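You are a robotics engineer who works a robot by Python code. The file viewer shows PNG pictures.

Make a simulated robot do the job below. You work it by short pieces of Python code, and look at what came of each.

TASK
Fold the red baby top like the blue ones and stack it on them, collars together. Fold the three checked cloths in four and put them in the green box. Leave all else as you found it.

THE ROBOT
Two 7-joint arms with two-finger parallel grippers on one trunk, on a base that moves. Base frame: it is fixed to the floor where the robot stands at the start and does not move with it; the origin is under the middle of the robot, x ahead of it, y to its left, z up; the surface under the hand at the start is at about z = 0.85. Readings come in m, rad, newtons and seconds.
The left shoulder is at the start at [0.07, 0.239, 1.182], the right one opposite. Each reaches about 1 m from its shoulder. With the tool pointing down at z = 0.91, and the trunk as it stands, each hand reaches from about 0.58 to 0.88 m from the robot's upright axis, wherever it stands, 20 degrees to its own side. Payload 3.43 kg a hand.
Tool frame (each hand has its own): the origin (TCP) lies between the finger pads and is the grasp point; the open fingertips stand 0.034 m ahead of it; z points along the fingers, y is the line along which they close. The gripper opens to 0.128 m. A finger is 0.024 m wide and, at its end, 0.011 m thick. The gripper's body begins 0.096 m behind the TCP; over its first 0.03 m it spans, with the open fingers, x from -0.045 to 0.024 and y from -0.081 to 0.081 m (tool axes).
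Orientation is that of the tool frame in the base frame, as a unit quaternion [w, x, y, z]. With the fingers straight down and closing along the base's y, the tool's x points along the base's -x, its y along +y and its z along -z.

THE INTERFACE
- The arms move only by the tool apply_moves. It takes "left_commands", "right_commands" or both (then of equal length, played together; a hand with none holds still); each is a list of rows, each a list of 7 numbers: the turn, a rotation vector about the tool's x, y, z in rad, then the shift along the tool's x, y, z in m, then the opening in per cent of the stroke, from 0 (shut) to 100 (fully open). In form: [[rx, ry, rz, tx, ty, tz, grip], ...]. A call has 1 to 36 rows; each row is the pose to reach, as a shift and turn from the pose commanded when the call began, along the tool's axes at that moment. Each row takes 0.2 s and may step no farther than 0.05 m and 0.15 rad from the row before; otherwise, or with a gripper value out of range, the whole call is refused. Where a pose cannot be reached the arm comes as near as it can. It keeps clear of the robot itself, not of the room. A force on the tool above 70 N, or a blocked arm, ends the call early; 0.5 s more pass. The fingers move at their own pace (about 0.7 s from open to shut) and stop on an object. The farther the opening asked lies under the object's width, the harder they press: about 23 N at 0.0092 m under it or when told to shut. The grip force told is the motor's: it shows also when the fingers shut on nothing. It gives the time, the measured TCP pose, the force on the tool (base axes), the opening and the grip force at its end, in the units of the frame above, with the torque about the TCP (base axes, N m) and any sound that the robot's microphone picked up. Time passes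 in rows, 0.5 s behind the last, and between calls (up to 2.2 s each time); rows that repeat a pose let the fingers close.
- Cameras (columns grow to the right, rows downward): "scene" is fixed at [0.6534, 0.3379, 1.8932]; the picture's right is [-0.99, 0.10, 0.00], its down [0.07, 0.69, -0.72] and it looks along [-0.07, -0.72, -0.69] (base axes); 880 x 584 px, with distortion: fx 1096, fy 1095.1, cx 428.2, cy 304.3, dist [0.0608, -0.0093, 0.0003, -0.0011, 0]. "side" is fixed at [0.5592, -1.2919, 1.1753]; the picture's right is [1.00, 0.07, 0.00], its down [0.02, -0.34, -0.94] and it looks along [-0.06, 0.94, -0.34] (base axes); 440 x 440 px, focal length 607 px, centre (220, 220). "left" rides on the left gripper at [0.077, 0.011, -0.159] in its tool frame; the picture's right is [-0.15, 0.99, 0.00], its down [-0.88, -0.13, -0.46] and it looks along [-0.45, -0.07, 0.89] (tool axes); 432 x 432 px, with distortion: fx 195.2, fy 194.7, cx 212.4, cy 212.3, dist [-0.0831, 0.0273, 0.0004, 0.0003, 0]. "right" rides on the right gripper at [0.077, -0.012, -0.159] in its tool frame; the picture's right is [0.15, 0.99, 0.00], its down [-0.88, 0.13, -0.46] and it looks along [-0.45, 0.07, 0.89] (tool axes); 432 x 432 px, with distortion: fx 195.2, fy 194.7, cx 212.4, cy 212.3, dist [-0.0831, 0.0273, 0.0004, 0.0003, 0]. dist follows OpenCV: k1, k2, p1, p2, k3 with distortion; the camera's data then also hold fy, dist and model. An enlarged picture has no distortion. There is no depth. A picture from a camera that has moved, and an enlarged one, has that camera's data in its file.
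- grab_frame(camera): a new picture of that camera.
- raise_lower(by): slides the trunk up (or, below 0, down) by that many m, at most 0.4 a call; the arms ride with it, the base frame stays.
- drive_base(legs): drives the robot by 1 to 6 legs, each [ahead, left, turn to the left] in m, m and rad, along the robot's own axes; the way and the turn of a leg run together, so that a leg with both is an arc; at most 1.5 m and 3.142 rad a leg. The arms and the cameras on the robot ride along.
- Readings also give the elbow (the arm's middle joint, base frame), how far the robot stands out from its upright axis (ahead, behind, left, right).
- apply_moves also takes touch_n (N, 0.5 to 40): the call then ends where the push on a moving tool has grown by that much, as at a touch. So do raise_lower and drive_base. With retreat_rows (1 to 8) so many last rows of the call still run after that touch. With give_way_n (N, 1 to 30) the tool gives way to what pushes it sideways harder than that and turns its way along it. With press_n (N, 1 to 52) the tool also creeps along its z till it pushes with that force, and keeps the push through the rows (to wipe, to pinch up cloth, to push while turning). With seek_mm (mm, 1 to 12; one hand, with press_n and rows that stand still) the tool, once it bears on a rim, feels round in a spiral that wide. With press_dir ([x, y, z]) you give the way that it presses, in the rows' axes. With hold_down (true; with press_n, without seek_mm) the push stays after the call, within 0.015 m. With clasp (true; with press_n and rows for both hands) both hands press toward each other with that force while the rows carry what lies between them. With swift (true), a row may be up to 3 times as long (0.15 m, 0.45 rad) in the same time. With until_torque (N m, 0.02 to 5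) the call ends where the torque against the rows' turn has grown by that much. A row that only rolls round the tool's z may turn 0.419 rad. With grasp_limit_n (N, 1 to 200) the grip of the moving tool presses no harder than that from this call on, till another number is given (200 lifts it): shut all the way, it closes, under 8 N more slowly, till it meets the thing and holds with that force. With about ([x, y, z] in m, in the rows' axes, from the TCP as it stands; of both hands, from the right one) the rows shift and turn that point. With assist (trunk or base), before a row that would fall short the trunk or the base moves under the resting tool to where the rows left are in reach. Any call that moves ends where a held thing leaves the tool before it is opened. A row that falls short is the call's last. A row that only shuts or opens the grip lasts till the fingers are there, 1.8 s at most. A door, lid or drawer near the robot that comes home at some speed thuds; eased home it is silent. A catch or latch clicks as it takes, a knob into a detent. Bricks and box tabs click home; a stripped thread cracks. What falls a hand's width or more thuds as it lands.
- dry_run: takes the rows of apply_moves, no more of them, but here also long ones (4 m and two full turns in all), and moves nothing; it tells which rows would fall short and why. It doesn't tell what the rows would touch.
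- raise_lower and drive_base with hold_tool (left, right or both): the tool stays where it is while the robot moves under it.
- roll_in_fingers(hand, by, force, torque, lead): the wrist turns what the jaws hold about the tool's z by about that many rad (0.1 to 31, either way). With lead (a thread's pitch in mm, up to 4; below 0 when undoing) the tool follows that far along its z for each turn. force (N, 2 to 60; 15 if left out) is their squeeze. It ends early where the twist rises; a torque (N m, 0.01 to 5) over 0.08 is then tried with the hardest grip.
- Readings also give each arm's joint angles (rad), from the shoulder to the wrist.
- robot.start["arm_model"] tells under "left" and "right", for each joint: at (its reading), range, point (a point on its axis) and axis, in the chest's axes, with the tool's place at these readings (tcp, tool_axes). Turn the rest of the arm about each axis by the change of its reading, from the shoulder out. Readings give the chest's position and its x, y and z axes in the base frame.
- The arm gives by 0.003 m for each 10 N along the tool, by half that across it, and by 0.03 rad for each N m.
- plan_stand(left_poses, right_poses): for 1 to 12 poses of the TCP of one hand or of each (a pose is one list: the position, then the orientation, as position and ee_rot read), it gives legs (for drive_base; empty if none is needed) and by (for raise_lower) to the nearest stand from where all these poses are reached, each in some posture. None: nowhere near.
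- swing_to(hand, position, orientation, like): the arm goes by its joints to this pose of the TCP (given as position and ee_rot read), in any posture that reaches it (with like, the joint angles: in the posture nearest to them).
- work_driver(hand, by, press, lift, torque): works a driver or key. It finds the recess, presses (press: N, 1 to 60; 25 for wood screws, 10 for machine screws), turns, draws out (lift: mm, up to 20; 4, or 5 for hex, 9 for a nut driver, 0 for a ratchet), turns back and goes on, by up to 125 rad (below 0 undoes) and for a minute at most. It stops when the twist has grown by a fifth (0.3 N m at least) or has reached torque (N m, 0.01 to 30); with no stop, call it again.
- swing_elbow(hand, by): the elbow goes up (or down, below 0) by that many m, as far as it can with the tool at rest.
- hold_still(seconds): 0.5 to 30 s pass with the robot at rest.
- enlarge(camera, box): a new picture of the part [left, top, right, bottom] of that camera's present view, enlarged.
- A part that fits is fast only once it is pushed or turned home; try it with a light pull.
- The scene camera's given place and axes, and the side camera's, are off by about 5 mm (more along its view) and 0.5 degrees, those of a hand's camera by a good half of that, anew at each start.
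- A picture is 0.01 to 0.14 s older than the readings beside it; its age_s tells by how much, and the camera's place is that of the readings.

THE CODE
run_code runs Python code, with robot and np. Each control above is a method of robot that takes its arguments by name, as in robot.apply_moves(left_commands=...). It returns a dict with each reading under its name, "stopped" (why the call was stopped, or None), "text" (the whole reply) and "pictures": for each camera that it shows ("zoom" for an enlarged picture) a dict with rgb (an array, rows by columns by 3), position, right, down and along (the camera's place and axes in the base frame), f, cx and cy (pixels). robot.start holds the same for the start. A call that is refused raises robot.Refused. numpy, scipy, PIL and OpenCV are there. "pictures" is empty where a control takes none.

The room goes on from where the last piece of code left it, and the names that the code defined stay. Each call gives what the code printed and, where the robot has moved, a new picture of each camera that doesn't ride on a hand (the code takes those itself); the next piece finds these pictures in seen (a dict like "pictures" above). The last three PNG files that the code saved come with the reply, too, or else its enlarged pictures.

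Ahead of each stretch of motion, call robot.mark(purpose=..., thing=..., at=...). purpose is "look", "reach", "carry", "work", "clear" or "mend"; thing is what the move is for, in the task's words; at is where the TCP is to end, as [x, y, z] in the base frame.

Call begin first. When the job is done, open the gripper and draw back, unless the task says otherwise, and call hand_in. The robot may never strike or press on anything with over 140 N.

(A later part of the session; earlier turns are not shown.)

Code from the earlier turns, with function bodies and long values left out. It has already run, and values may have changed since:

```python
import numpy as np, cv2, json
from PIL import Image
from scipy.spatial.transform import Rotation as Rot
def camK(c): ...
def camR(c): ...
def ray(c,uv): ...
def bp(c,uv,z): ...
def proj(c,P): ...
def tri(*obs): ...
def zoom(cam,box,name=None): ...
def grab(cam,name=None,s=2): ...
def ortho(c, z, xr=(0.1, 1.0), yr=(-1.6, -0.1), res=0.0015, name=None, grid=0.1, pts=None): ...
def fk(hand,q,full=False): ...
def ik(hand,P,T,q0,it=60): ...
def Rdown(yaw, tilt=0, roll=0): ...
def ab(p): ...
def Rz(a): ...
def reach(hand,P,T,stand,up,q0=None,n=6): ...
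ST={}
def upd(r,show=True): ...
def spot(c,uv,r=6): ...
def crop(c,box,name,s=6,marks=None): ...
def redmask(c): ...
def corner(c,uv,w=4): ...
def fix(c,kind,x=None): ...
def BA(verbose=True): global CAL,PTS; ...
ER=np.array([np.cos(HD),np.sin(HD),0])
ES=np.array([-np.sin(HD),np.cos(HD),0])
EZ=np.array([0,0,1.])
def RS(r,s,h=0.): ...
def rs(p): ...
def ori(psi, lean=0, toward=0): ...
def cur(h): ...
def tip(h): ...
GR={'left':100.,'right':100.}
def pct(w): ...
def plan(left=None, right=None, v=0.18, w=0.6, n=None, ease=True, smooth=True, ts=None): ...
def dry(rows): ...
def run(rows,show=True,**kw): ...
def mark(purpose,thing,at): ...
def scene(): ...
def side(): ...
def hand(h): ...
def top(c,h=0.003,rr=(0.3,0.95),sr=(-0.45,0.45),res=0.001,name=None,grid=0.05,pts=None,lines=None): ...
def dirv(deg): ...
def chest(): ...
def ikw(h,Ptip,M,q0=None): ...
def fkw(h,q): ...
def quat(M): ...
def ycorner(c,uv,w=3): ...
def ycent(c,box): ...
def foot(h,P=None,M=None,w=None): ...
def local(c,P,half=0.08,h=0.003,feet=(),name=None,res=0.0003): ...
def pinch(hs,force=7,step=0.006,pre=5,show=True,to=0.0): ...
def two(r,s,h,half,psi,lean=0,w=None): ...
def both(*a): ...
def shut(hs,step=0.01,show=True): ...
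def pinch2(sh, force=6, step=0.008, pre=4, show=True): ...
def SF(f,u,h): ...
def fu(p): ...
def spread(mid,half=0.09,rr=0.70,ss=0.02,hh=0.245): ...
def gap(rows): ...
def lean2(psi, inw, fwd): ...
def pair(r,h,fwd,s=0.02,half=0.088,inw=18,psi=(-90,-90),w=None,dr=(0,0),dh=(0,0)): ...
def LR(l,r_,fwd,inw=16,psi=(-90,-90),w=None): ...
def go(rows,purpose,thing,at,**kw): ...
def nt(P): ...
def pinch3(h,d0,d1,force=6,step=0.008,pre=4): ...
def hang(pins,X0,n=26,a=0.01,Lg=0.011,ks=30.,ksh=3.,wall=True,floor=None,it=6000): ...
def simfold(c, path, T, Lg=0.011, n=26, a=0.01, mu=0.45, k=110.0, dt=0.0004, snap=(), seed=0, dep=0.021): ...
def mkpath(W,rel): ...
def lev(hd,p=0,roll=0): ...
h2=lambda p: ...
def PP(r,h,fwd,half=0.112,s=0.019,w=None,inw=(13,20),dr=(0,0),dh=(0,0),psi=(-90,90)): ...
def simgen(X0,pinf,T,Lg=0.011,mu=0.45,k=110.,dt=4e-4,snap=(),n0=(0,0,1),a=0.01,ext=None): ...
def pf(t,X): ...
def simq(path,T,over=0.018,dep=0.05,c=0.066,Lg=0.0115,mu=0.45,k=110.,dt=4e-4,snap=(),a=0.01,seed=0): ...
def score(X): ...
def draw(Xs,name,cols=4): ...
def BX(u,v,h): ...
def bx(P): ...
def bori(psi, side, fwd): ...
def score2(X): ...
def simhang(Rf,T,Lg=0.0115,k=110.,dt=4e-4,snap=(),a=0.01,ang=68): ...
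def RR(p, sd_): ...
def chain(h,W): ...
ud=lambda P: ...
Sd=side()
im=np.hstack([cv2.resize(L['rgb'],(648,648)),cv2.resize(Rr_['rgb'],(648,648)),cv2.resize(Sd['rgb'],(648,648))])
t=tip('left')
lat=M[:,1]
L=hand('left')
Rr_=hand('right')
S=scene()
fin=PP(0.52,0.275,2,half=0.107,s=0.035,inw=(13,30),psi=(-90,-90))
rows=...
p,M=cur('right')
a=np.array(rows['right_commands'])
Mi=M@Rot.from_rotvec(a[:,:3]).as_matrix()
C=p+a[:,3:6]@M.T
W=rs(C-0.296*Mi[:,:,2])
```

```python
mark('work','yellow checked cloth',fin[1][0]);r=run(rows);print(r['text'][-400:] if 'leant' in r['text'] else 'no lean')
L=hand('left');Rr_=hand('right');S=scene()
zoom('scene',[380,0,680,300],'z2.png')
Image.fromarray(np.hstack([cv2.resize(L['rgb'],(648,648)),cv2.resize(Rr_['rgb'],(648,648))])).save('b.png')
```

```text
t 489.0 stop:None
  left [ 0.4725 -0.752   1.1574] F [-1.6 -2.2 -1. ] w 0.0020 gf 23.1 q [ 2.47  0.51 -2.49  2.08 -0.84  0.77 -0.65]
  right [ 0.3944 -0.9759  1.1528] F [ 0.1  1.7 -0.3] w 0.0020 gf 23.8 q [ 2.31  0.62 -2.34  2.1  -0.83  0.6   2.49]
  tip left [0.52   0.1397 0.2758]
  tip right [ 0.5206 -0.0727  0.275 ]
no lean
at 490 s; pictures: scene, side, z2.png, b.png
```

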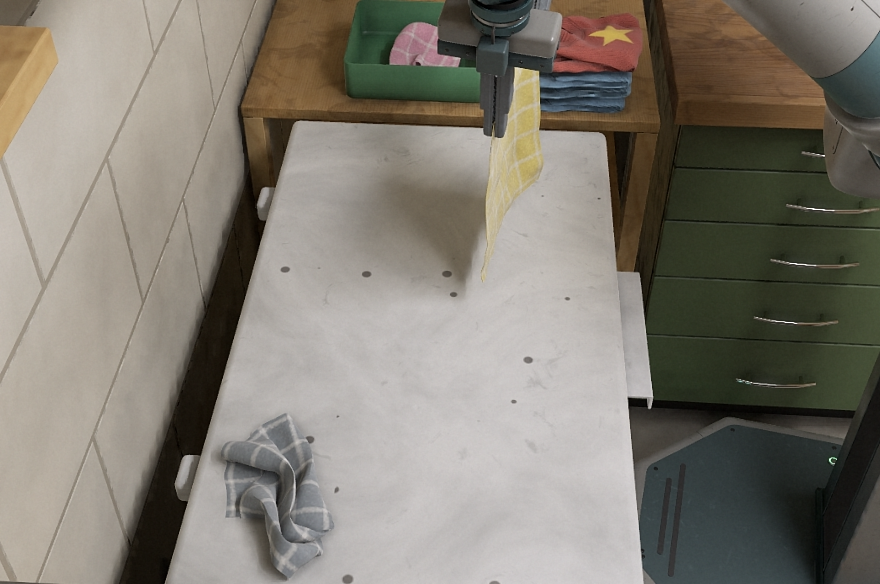

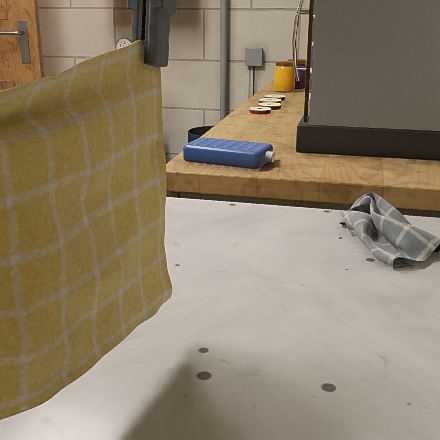

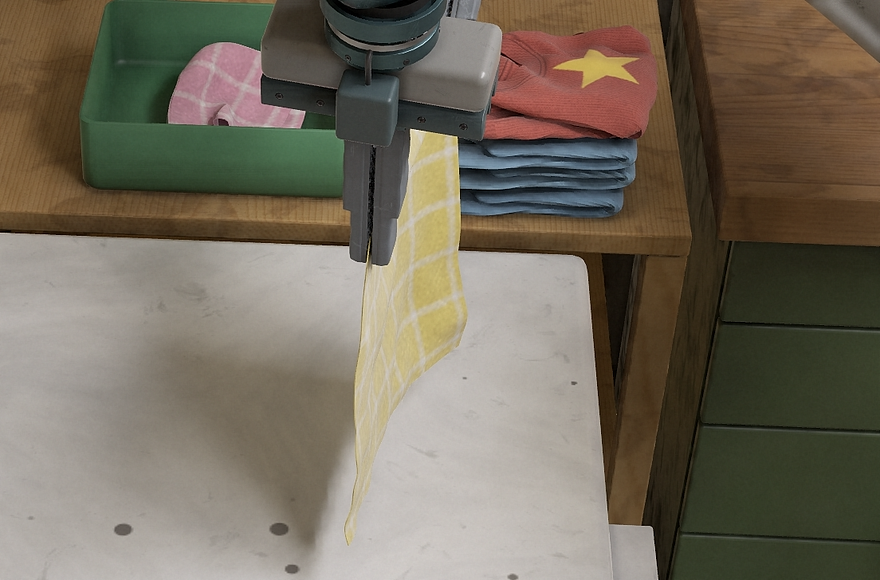

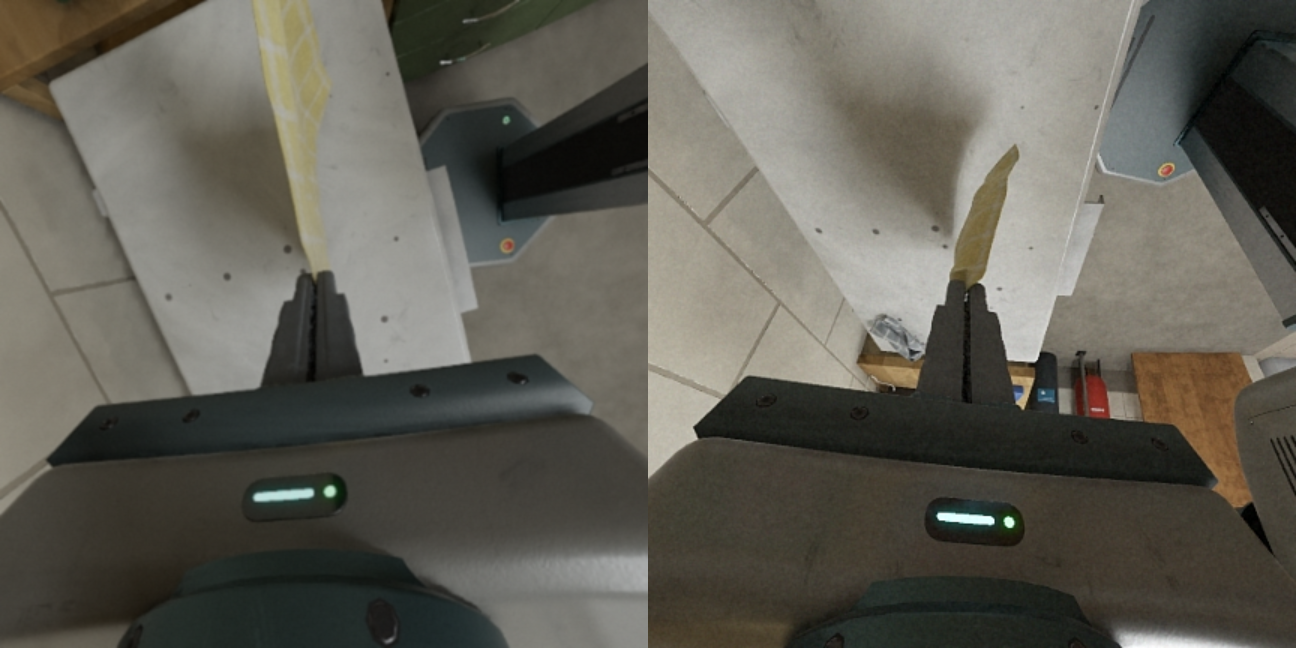

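```python
Sd=side()
zs=fix(zoom('scene',[440,130,600,290],'z1.png'),'scene');zd=fix(zoom('side',[0,20,220,440],'z2.png'),'side');zr=fix(zoom('right',[170,70,300,200],'z3.png'),'right')
for a in [((S,(484,282)),(Sd,(172,297))),((S,(541,178)),(Rr_,(246,96.7)),(L,(220,64)))]:
    X,e=tri(*a);print(rs(X),e)
print(robot.hold_still(seconds=0.5)['text'][:10]) if False else None
```

```text
[0.5218 0.1618 0.0438] [0.0021, 0.0021]
[ 0.4877 -0.0778  0.0518] [0.0006, 0.0011, 0.0013]
at 490 s; pictures: z1.png, z2.png, z3.png
```

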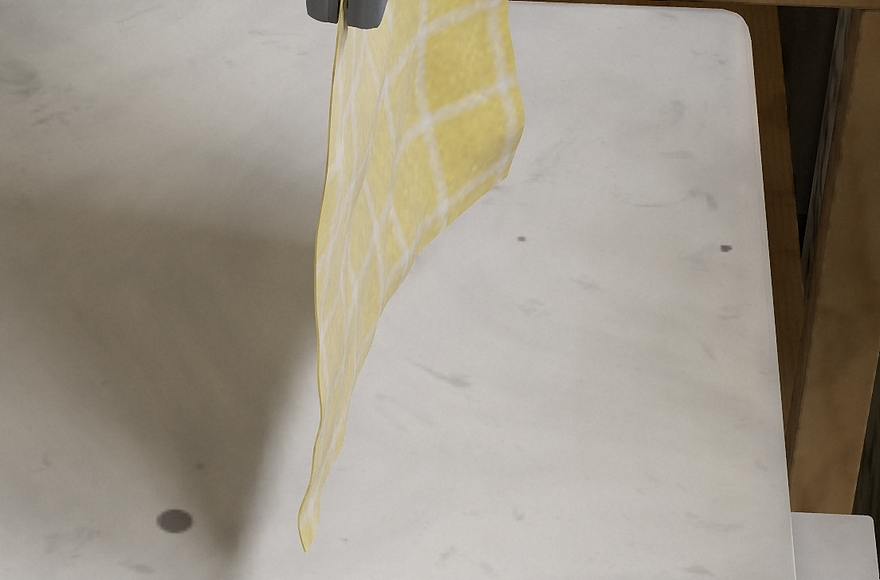

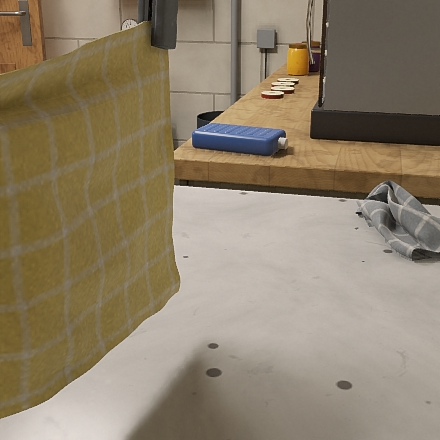

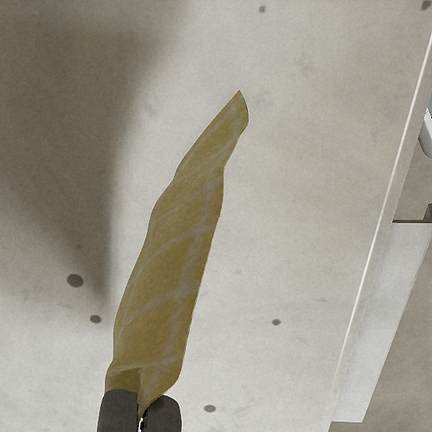

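```python
zl=fix(zoom('left',[170,10,260,100],'z2.png'),'left');zr=fix(zoom('right',[205,80,275,150],'z3.png'),'right');zs=fix(zoom('scene',[480,130,590,203],'z1.png'),'scene')
```

```text
at 490 s; pictures: z2.png, z3.png, z1.png
```

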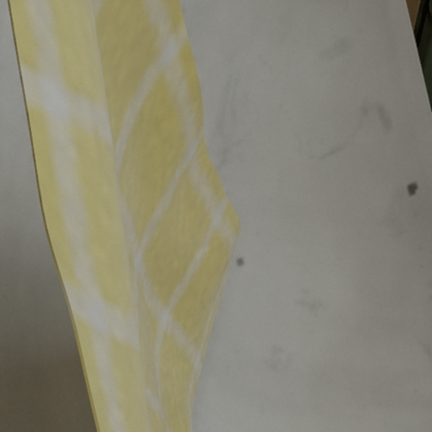

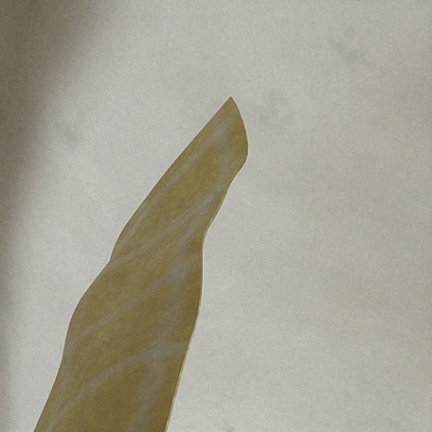

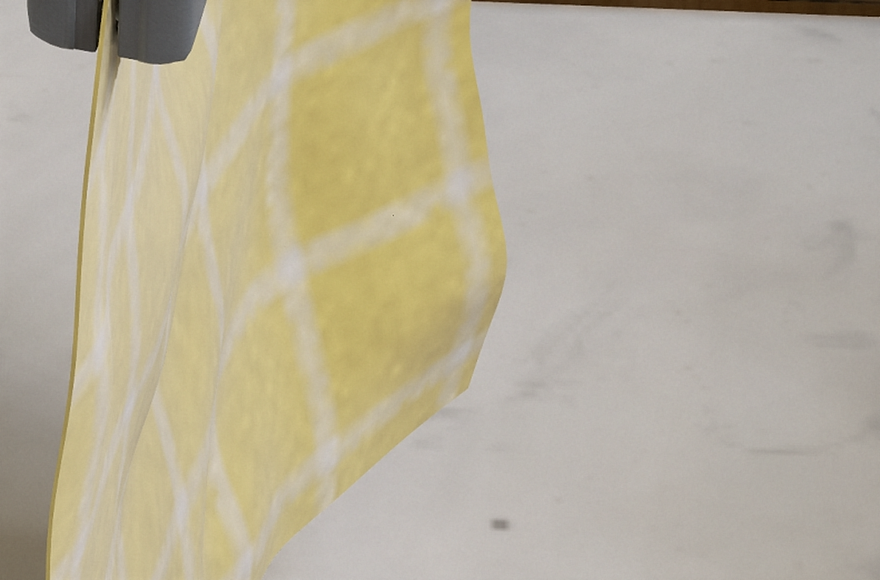

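```python
def YP(r,h,fwd,w=None,half=0.1062,inw=(13,30),**k): return PP(r,h,fwd,half=half,s=0.034,w=w,inw=inw,psi=(-90,-90),**k)
rows=plan(**both(YP(0.528,0.238,2),YP(0.566,0.207,0),YP(0.630,0.150,-3),YP(0.692,0.090,-3)),v=0.11)
print(gap(rows).round(3))
r=go(rows,'work','yellow checked cloth',RS(0.692,0.034,0.09))
L=hand('left');Rr_=hand('right');S=scene()
top(L,0.002,(0.42,0.80),(-0.16,0.22),0.0006,'t1.png',0.02);top(Rr_,0.002,(0.42,0.80),(-0.16,0.22),0.0006,'t2.png',0.02);top(S,0.002,(0.42,0.80),(-0.16,0.22),0.0006,'t3.png',0.02)
Image.fromarray(np.hstack([np.array(Image.open(f't{i}.png'))[:,:,:3] for i in (1,2,3)])).save('b.png')
```

```text
[0.212 0.212 0.212 0.212 0.212 0.212 0.212 0.212 0.212 0.212 0.212 0.212
 0.212 0.212]
rows 14 | every row is in reach
t 492.9 stop:None
  left [ 0.6372 -0.8095  0.9714] F [-1.5 -2.3  0.2] w 0.0020 gf 22.8 q [ 1.75  0.46 -2.12  1.37 -1.08  1.03 -0.87]
  right [ 0.5579 -1.0338  0.9676] F [-1.1  1.4  0.3] w 0.0020 gf 22.9 q [ 1.74  0.45 -2.18  1.36 -0.73  0.8   2.04]
  tip left [0.6915 0.1399 0.0898]
  tip right [ 0.6913 -0.0733  0.0897]
at 493 s; pictures: scene, side, t2.png, t3.png, b.png
```

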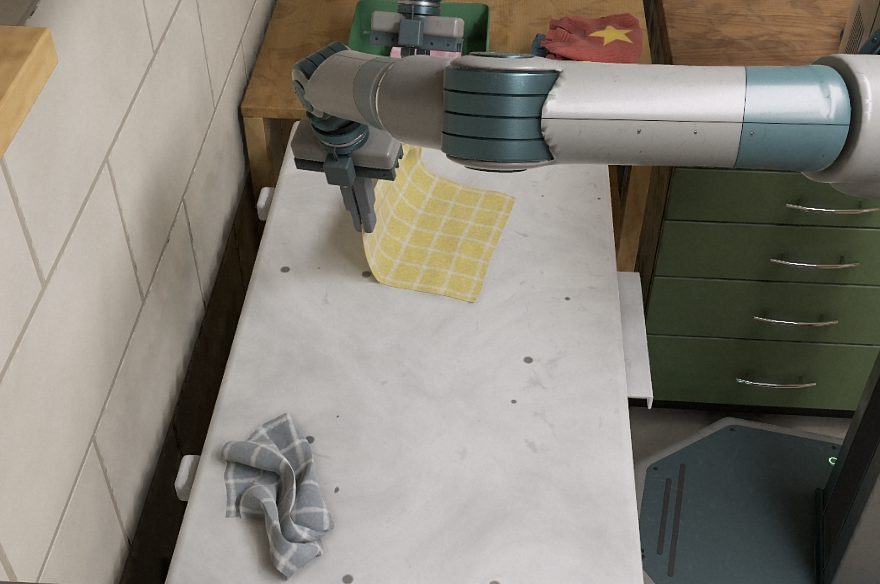

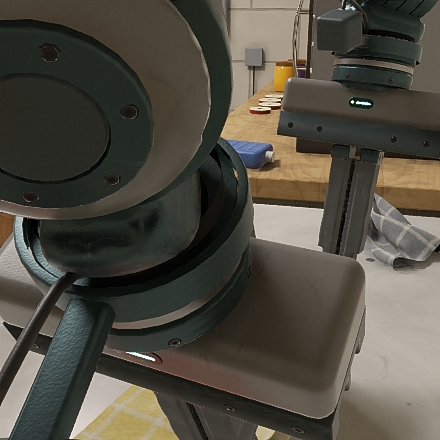

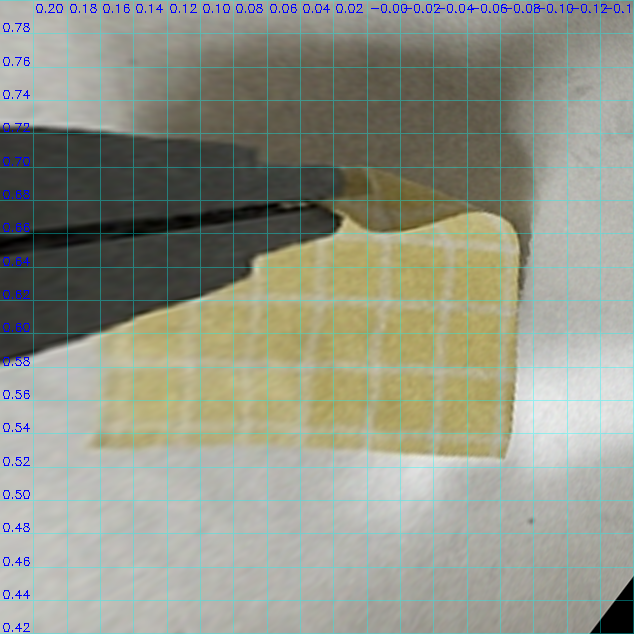

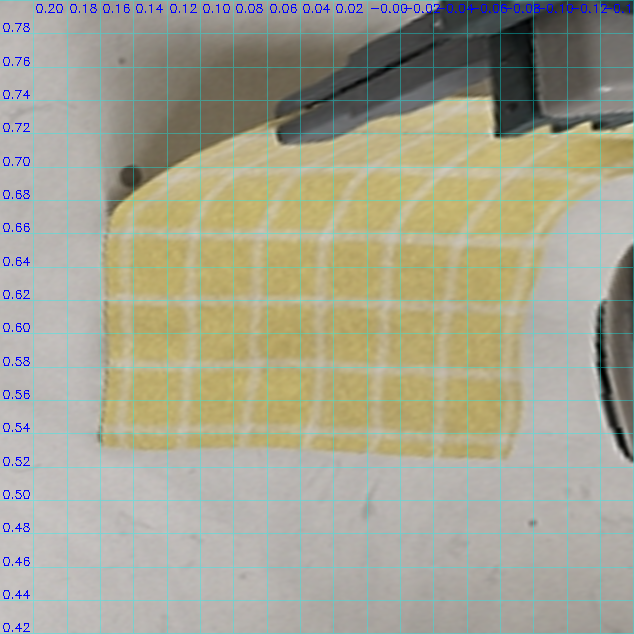

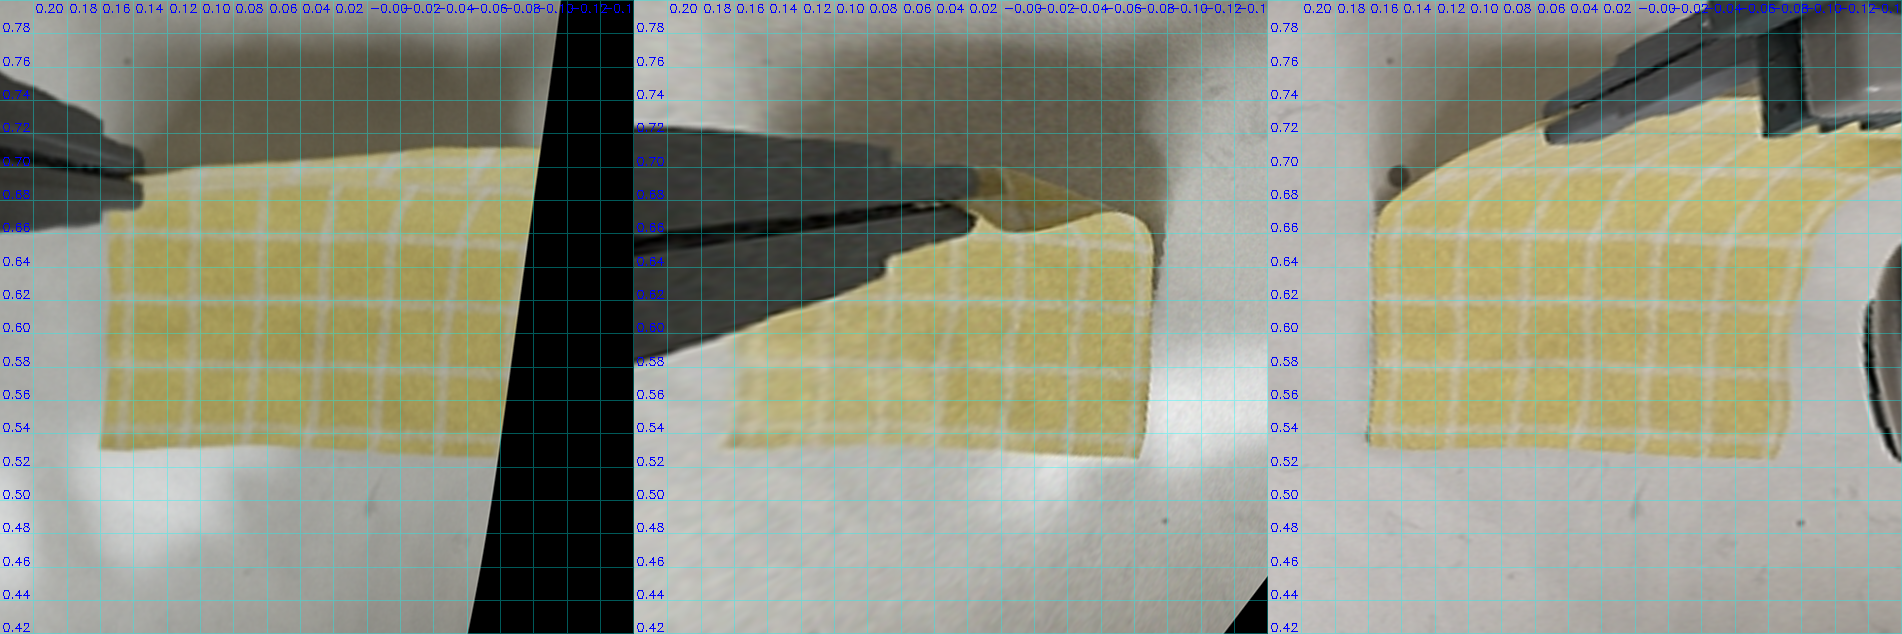

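```python
def YQ(r,h,f,w=None,half=(0.1062,0.1062),inw=(13,30),dr=(0.002,-0.002),s=0.034,psi=(-90,-90),dh=(0,0)):
    return (RS(r+dr[0],s+half[0],h+dh[0]),lean2(psi[0],-inw[0],f[0]),w),(RS(r+dr[1],s-half[1],h+dh[1]),lean2(psi[1],inw[1],f[1]),w)
rows=plan(**both(YQ(0.660,0.097,(7,6),dr=(0,0)),YQ(0.613,0.084,(18,15)),YQ(0.575,0.056,(27,22)),YQ(0.554,0.029,(31,25)),YQ(0.548,0.017,(32,25),dh=(0,0.001))),v=0.09)
print(gap(rows).round(3))
r=go(rows,'work','yellow checked cloth',RS(0.548,0.034,0.017))
def maps(rr=(0.46,0.72),sr=(-0.14,0.22),h=0.005,res=0.0005,cams=('left','right','scene')):
    ims=[]
    for c in cams:
        C=scene() if c=='scene' else hand(c)
        top(C,h,rr,sr,res,'tmp.png',0.02);ims.append(np.array(Image.open('tmp.png'))[:,:,:3])
    Image.fromarray(np.hstack(ims)).save('b.png')
maps(res=0.0006)
```

```text
[0.213 0.213 0.212 0.212 0.212 0.212 0.212 0.212 0.212 0.212 0.212 0.212]
rows 12 | every row is in reach
t 495.9 stop:None
  left [ 0.4851 -0.7558  0.8943] F [-1.4 -1.5  0.2] w 0.0020 gf 23.1 q [ 1.46  0.75 -2.08  2.28 -2.69  1.08  0.35]
  right [ 0.4071 -0.9804  0.8947] F [0.9 0.5 0.4] w 0.0020 gf 23.4 q [ 0.88  0.79 -1.32  2.18 -2.43  1.01  2.97]
  tip left [0.5497 0.1405 0.0177]
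  tip right [ 0.5464 -0.0734  0.0197]
at 496 s; pictures: scene, side, tmp.png, b.png
```

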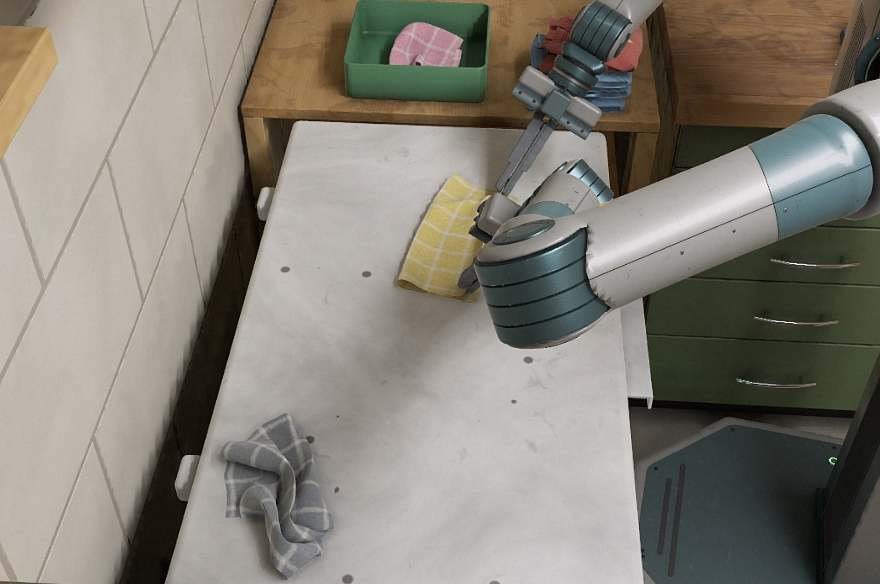

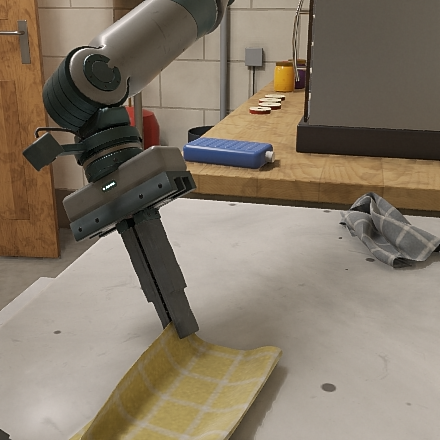

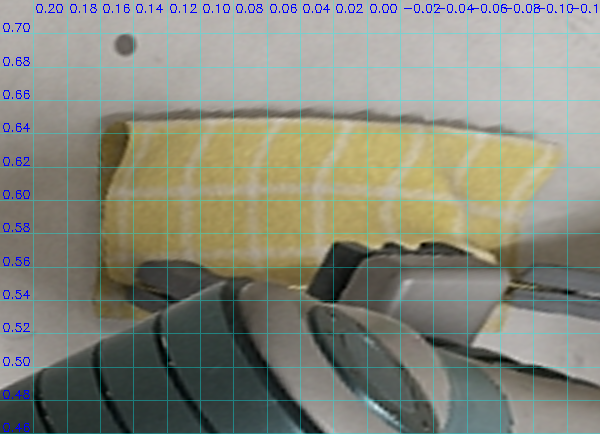

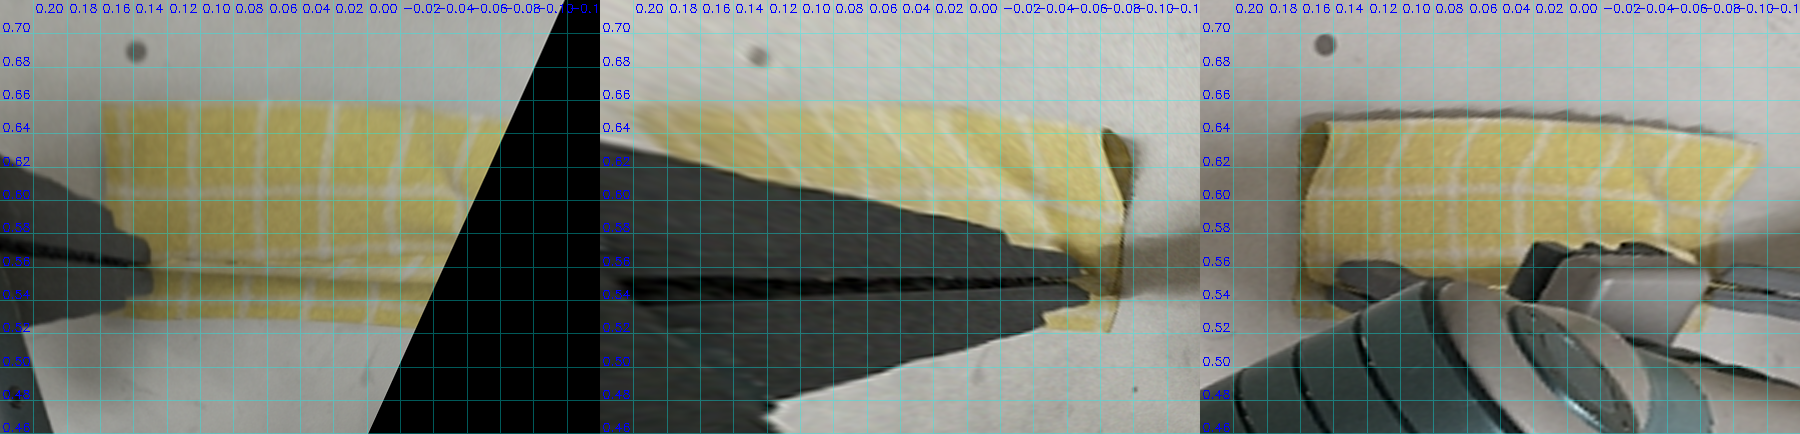

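```python
a=YQ(0.545,0.021,(30,24),w=0.018,half=(0.107,0.108),dh=(0,0.001));b=YQ(0.513,0.045,(24,20),w=0.02,half=(0.110,0.118),inw=(12,25))
rows=plan(left=[a[0],b[0],(RS(0.555,0.105,0.085),lean2(-48,-5,10),0.035),(RS(0.630,0.036,0.062),ori(0),0.05)],
          right=[a[1],b[1],(RS(0.50,-0.125,0.095),lean2(-45,12,14),0.035),(RS(0.495,-0.15,0.12),lean2(5,3,10),0.05)],ts=[0.55,0.6,1.35,1.45])
r=go(rows,'clear','yellow checked cloth',RS(0.630,0.036,0.062))
maps(res=0.0006)
```

```text
rows 22 | every row is in reach
t 501.5 stop:None
  left [ 0.5418 -0.8929  0.9439] F [-0.1 -0.8 -0.5] w 0.0488 gf 0.0 q [ 1.55  0.3  -1.81  1.54 -1.59  1.33  1.24]
  right [ 0.3456 -1.0232  1.0006] F [-0.1 -0.2 -1.4] w 0.0491 gf 0.1 q [ 1.27  0.7  -1.35  2.3  -1.91  1.68  1.44]
  tip left [0.631  0.0373 0.0614]
  tip right [ 0.4951 -0.1489  0.1187]
at 502 s; pictures: scene, side, tmp.png, b.png
```

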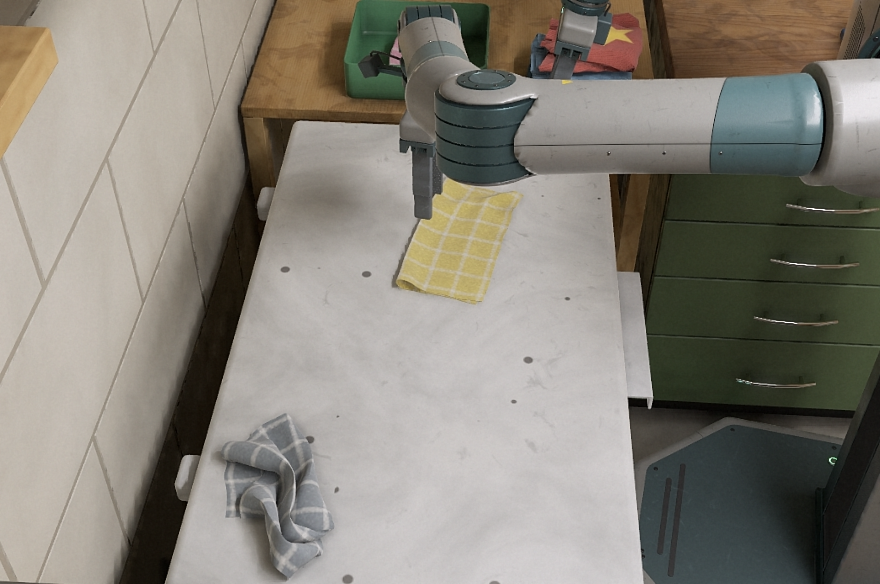

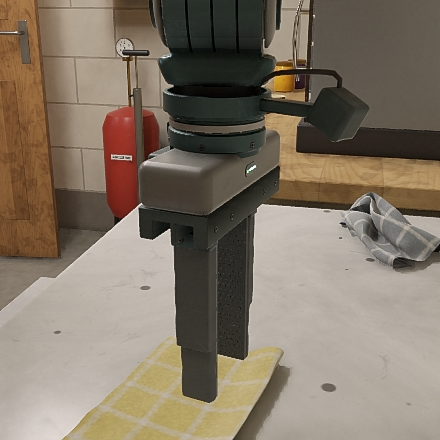

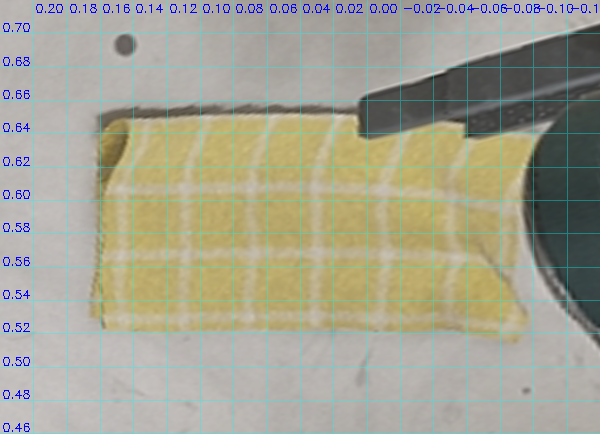

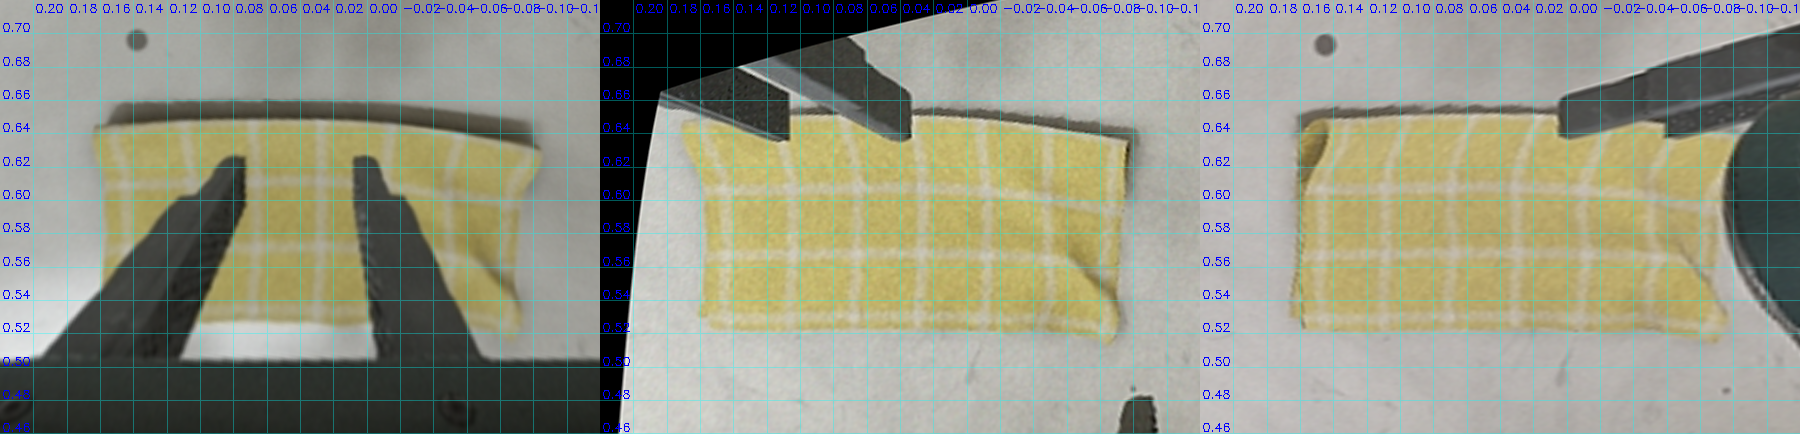

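```python
P0=RS(0.645,0.0335,0.0065)
rows=plan(left=[(RS(0.644,0.034,0.032),ori(0),0.05),(P0,ori(0),0.05)],right=[(RS(0.492,-0.145,0.12),lean2(32,2,10),0.055),(RS(0.49,-0.14,0.118),lean2(62,1,11),0.06)],ts=[0.7,0.8])
r=go(rows,'reach','yellow checked cloth',P0)
L=hand('left');im=local(L,tip('left'),0.07,0.003,feet=foot('left'),name='b.png')
zoom('side',[120,300,320,440],'z1.png')
```

```text
rows 9 | every row is in reach
t 503.8 stop:None
  left [ 0.5537 -0.9005  0.8883] F [-0.7 -0.3 -0.5] w 0.0488 gf 0.1 q [ 1.47  0.26 -1.83  1.43 -1.64  1.27  1.18]
  right [ 0.3436 -1.0116  1.0004] F [ 0.  -0.2 -1.4] w 0.0593 gf 0.1 q [ 1.36  0.67 -1.47  2.31 -1.9   1.65  0.52]
  tip left [0.6447 0.0341 0.0058]
  tip right [ 0.4897 -0.1398  0.1185]
at 504 s; pictures: scene, side, tmp.png, b.png, z1.png
```

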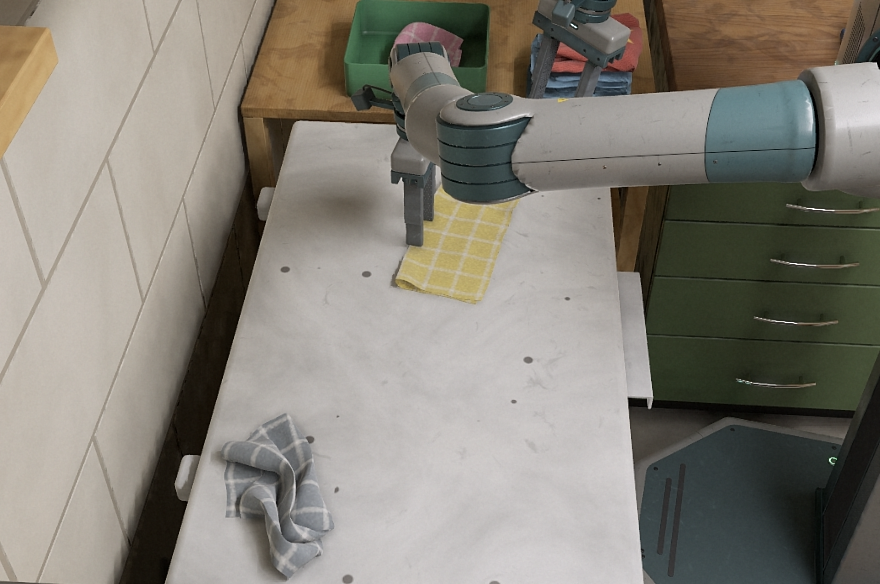

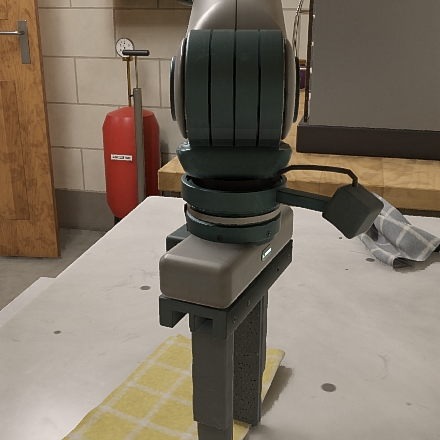

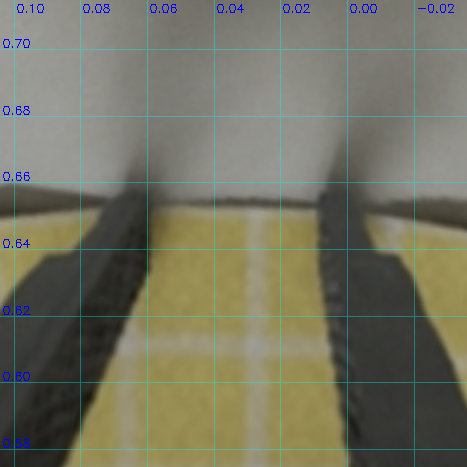

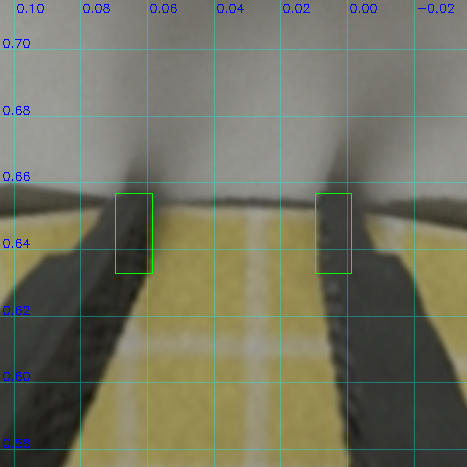

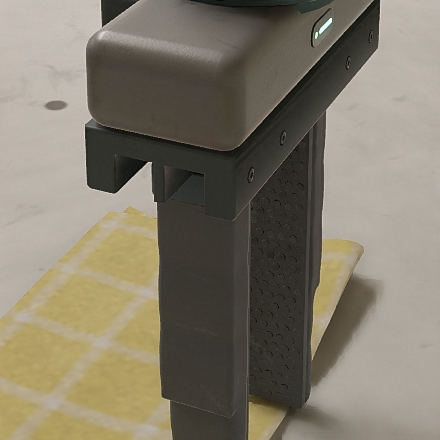

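```python
mark('work','yellow checked cloth',RS(0.645,0.034,0.002))
r=pinch2({'left':-0.002*EZ},force=7,step=0.008,pre=4)
w=ST['left_gripper_width']
if w>0.0015:
    t=rs(tip('left'))
    rows=plan(left=[(RS(t[0]-0.002,t[1],0.018),lean2(0,0,-3),0),(RS(t[0]-0.005,t[1],0.034),lean2(0,0,-6),0),(RS(t[0]-0.007,t[1],0.045),lean2(0,0,-8),0)],
              right=[(RS(0.488,-0.115,0.113),lean2(98,0,15),0.064),(RS(0.492,-0.06,0.102),lean2(138,0,22),0.07),(RS(0.51,0.005,0.088),lean2(172,0,29),0.072)],ts=[1.0,1.1,1.0])
    p,M=cur('right');a=np.array(rows['right_commands']);Mi=M@Rot.from_rotvec(a[:,:3]).as_matrix();C=p+a[:,3:6]@M.T
    for k in range(0,len(a),3):
        pts=np.array([C[k]+Mi[k]@[x,y,z] for x in (-.045,.024) for y in (-.081,.081) for z in (-.096,-.16)]+[C[k]+Mi[k]@[.1,0,-.159]])
        print(k,rs(pts).min(0).round(3),rs(pts).max(0).round(3))
    d=dry(rows)
```

```text
t 511.3 stop:None
  left [ 0.554  -0.9016  0.8854] F [-0.8 -0.8  6.7] w 0.0035 gf 8.7 q [ 1.46  0.26 -1.83  1.42 -1.64  1.27  1.18]
  right [ 0.3434 -1.0116  1.0004] F [-0.1 -0.3 -1.1] w 0.0593 gf 0.1 q [ 1.36  0.67 -1.47  2.31 -1.9   1.65  0.52]
  tip left [0.6454 0.0332 0.0029]
0 [ 0.361 -0.216  0.228] [ 0.546 -0.051  0.325]
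3 [ 0.361 -0.178  0.222] [ 0.538 -0.026  0.323]
6 [ 0.352 -0.171  0.212] [ 0.538 -0.008  0.323]
9 [ 0.349 -0.159  0.2  ] [0.53  0.005 0.318]
12 [ 0.338 -0.13   0.191] [0.515 0.045 0.307]
15 [ 0.33  -0.088  0.185] [0.498 0.084 0.288]
rows 17 | every row is in reach
at 511 s; pictures: scene, side
```

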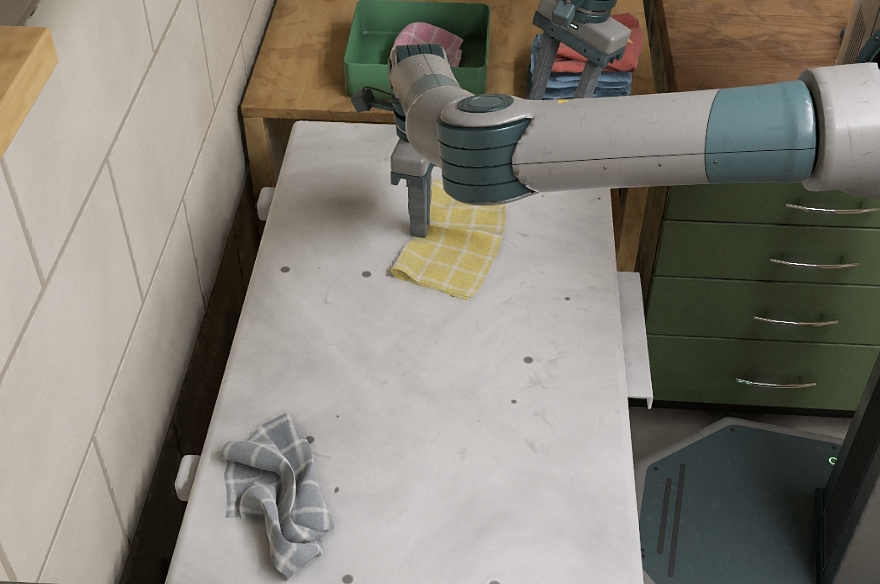

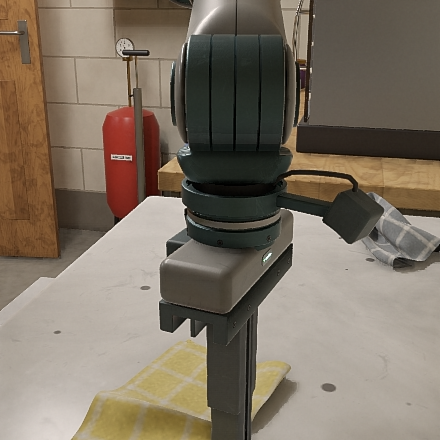

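```python
mark('work','yellow checked cloth',RS(t[0]-0.007,t[1],0.045));r=run(rows)
Rr_=hand('right');L=hand('left')
zr=fix(zoom('right',[130,110,310,290],'z1.png'),'right');zd=fix(zoom('side',[60,290,300,440],'z2.png'),'side')
maps(res=0.0006,h=0.004)
```

```text
t 516.0 stop:None
  left [ 0.5517 -0.8996  0.9235] F [ 0.2 -0.2 -1.2] w 0.0035 gf 8.3 q [ 1.49  0.24 -1.78  1.32 -1.47  1.4   1.07]
  right [ 0.402  -0.8781  0.9664] F [ 0.9  0.4 -1.6] w 0.0710 gf 0.0 q [ 1.56  0.21 -1.89  2.22 -2.23  1.58 -0.9 ]
  tip left [0.6378 0.0344 0.0413]
  tip right [0.5106 0.0049 0.0882]
at 516 s; pictures: scene, side, z2.png, tmp.png, b.png
```

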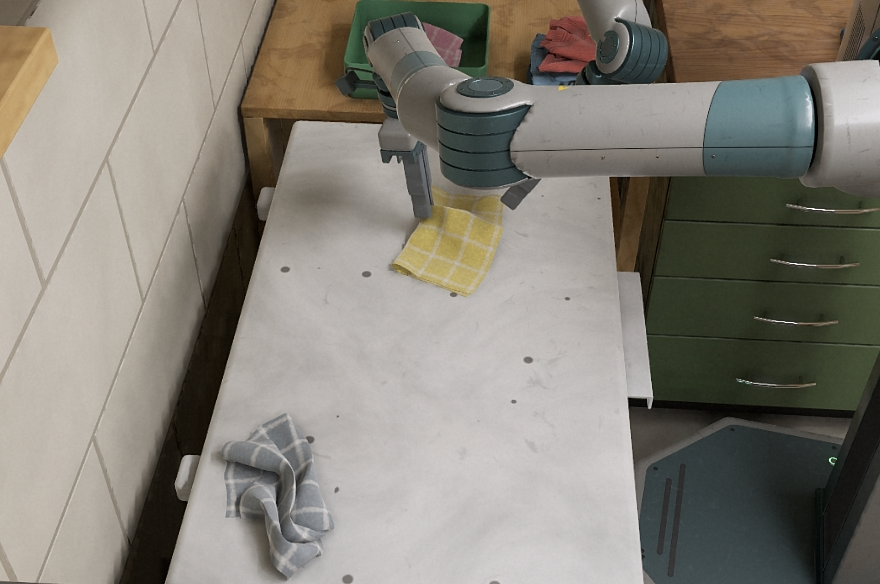

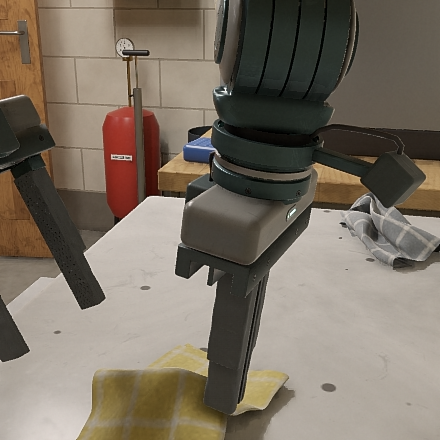

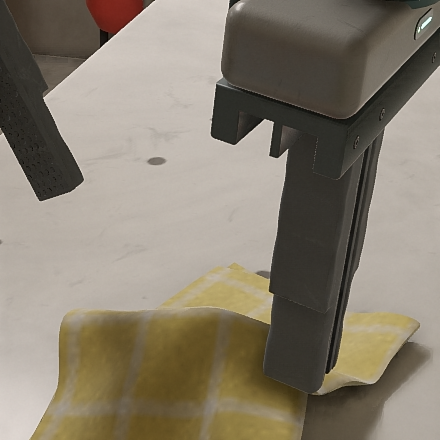

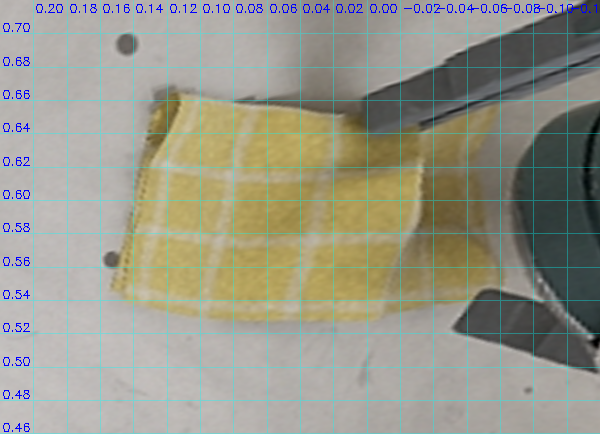

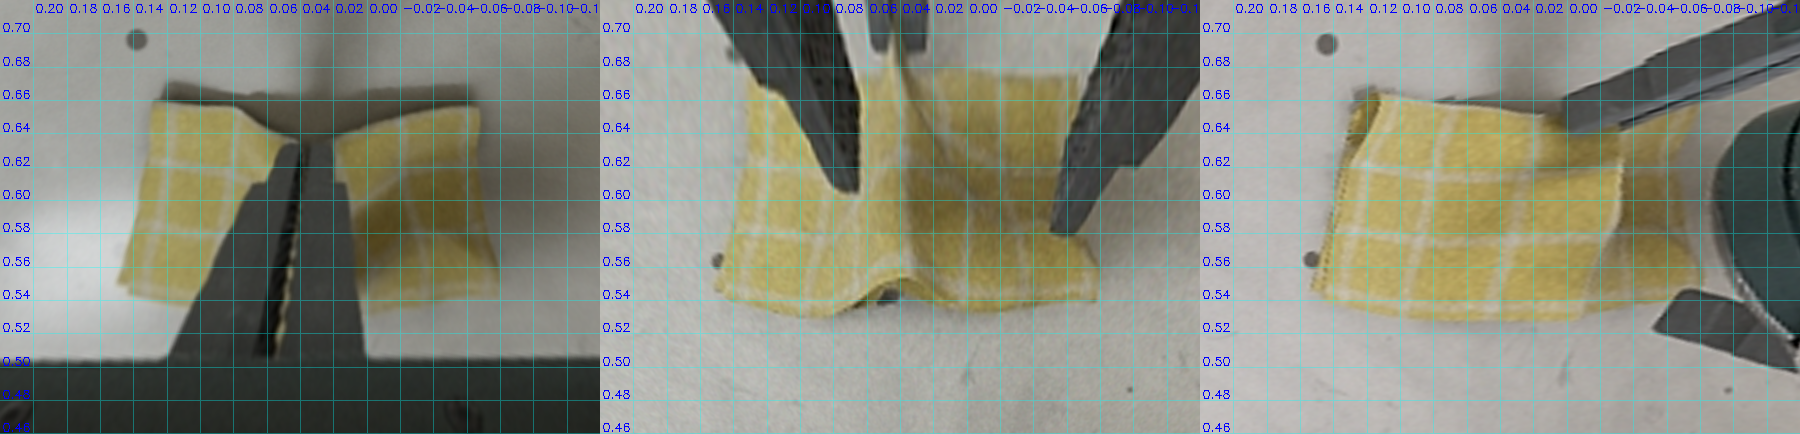

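View z1.png

```text
The path z1.png is not an absolute path, it should start with `/`. Maybe you meant /z1.png?
```

```python
import os;print(os.getcwd())
zr=fix(zoom('right',[120,40,280,200],'z1.png'),'right');zs=fix(zoom('scene',[370,170,540,310],'z3.png'),'scene');zd=fix(zoom('side',[70,320,270,440],'z2.png'),'side')
```

```text
/workdir/runs/start0
at 516 s; pictures: z1.png, z3.png, z2.png
```

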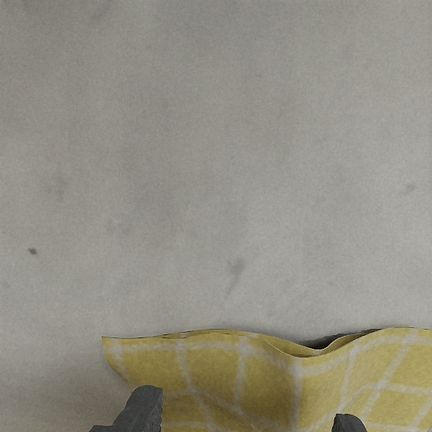

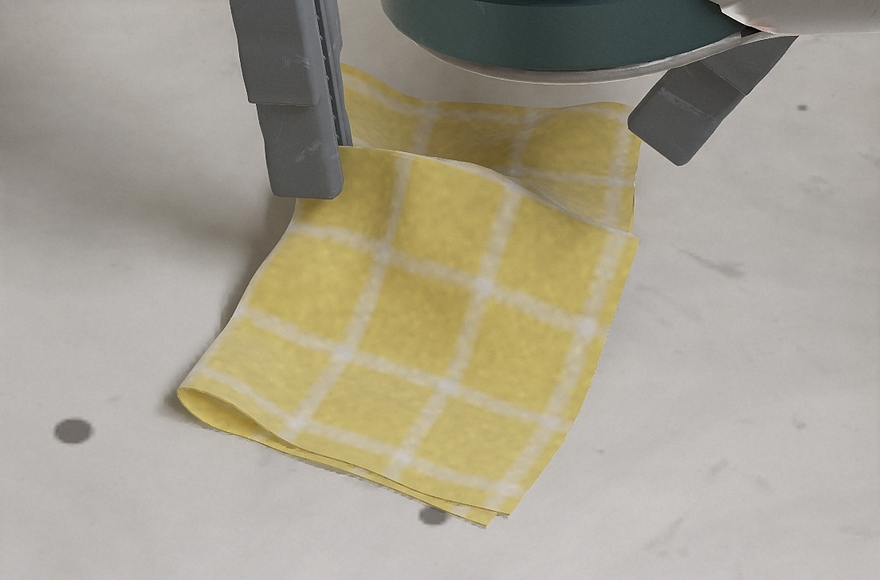

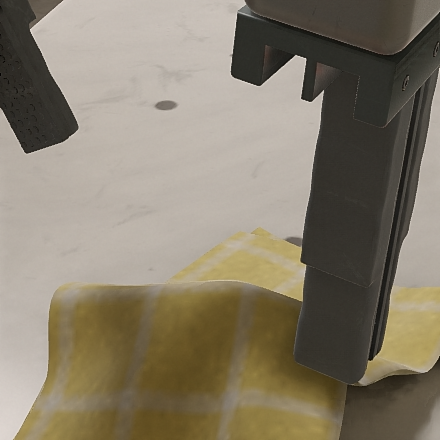

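```python
X,e=tri((zs,(637,237)),(zd,(55,288)),(zr,(303,355)));print('near end',rs(X),e)
def onplane(c,uv,s):
    r=ray(c,uv)[0];p=np.array(c['position']);t=(s-rs(p)[1])/(r@ES);return rs(p+t*r)
for s0 in (0.034,):
    print('side',[onplane(zd,uv,s0).round(4) for uv in [(55,287),(100,283),(160,283),(225,282),(265,291),(300,302)]])
    print('scene',[onplane(zs,uv,s0).round(4) for uv in [(637,237),(570,215),(500,178),(450,161),(400,151),(345,146)]])
print(rs(tip('left')))
```

```text
near end [0.5215 0.0329 0.0365] [0.0006, 0.0004, 0.0007]
side [array([0.5206, 0.034 , 0.0355]), array([0.5412, 0.034 , 0.0428]), array([0.5672, 0.034 , 0.0499]), array([0.594 , 0.034 , 0.0575]), array([0.6096, 0.034 , 0.0581]), array([0.623 , 0.034 , 0.0574])]
scene [array([0.5214, 0.034 , 0.0382]), array([0.5454, 0.034 , 0.0429]), array([0.5706, 0.034 , 0.0541]), array([0.5885, 0.034 , 0.0579]), array([0.6064, 0.034 , 0.0586]), array([0.6261, 0.034 , 0.0568])]
[0.6378 0.0344 0.0413]
at 516 s; pictures: none, as the robot has not moved
```

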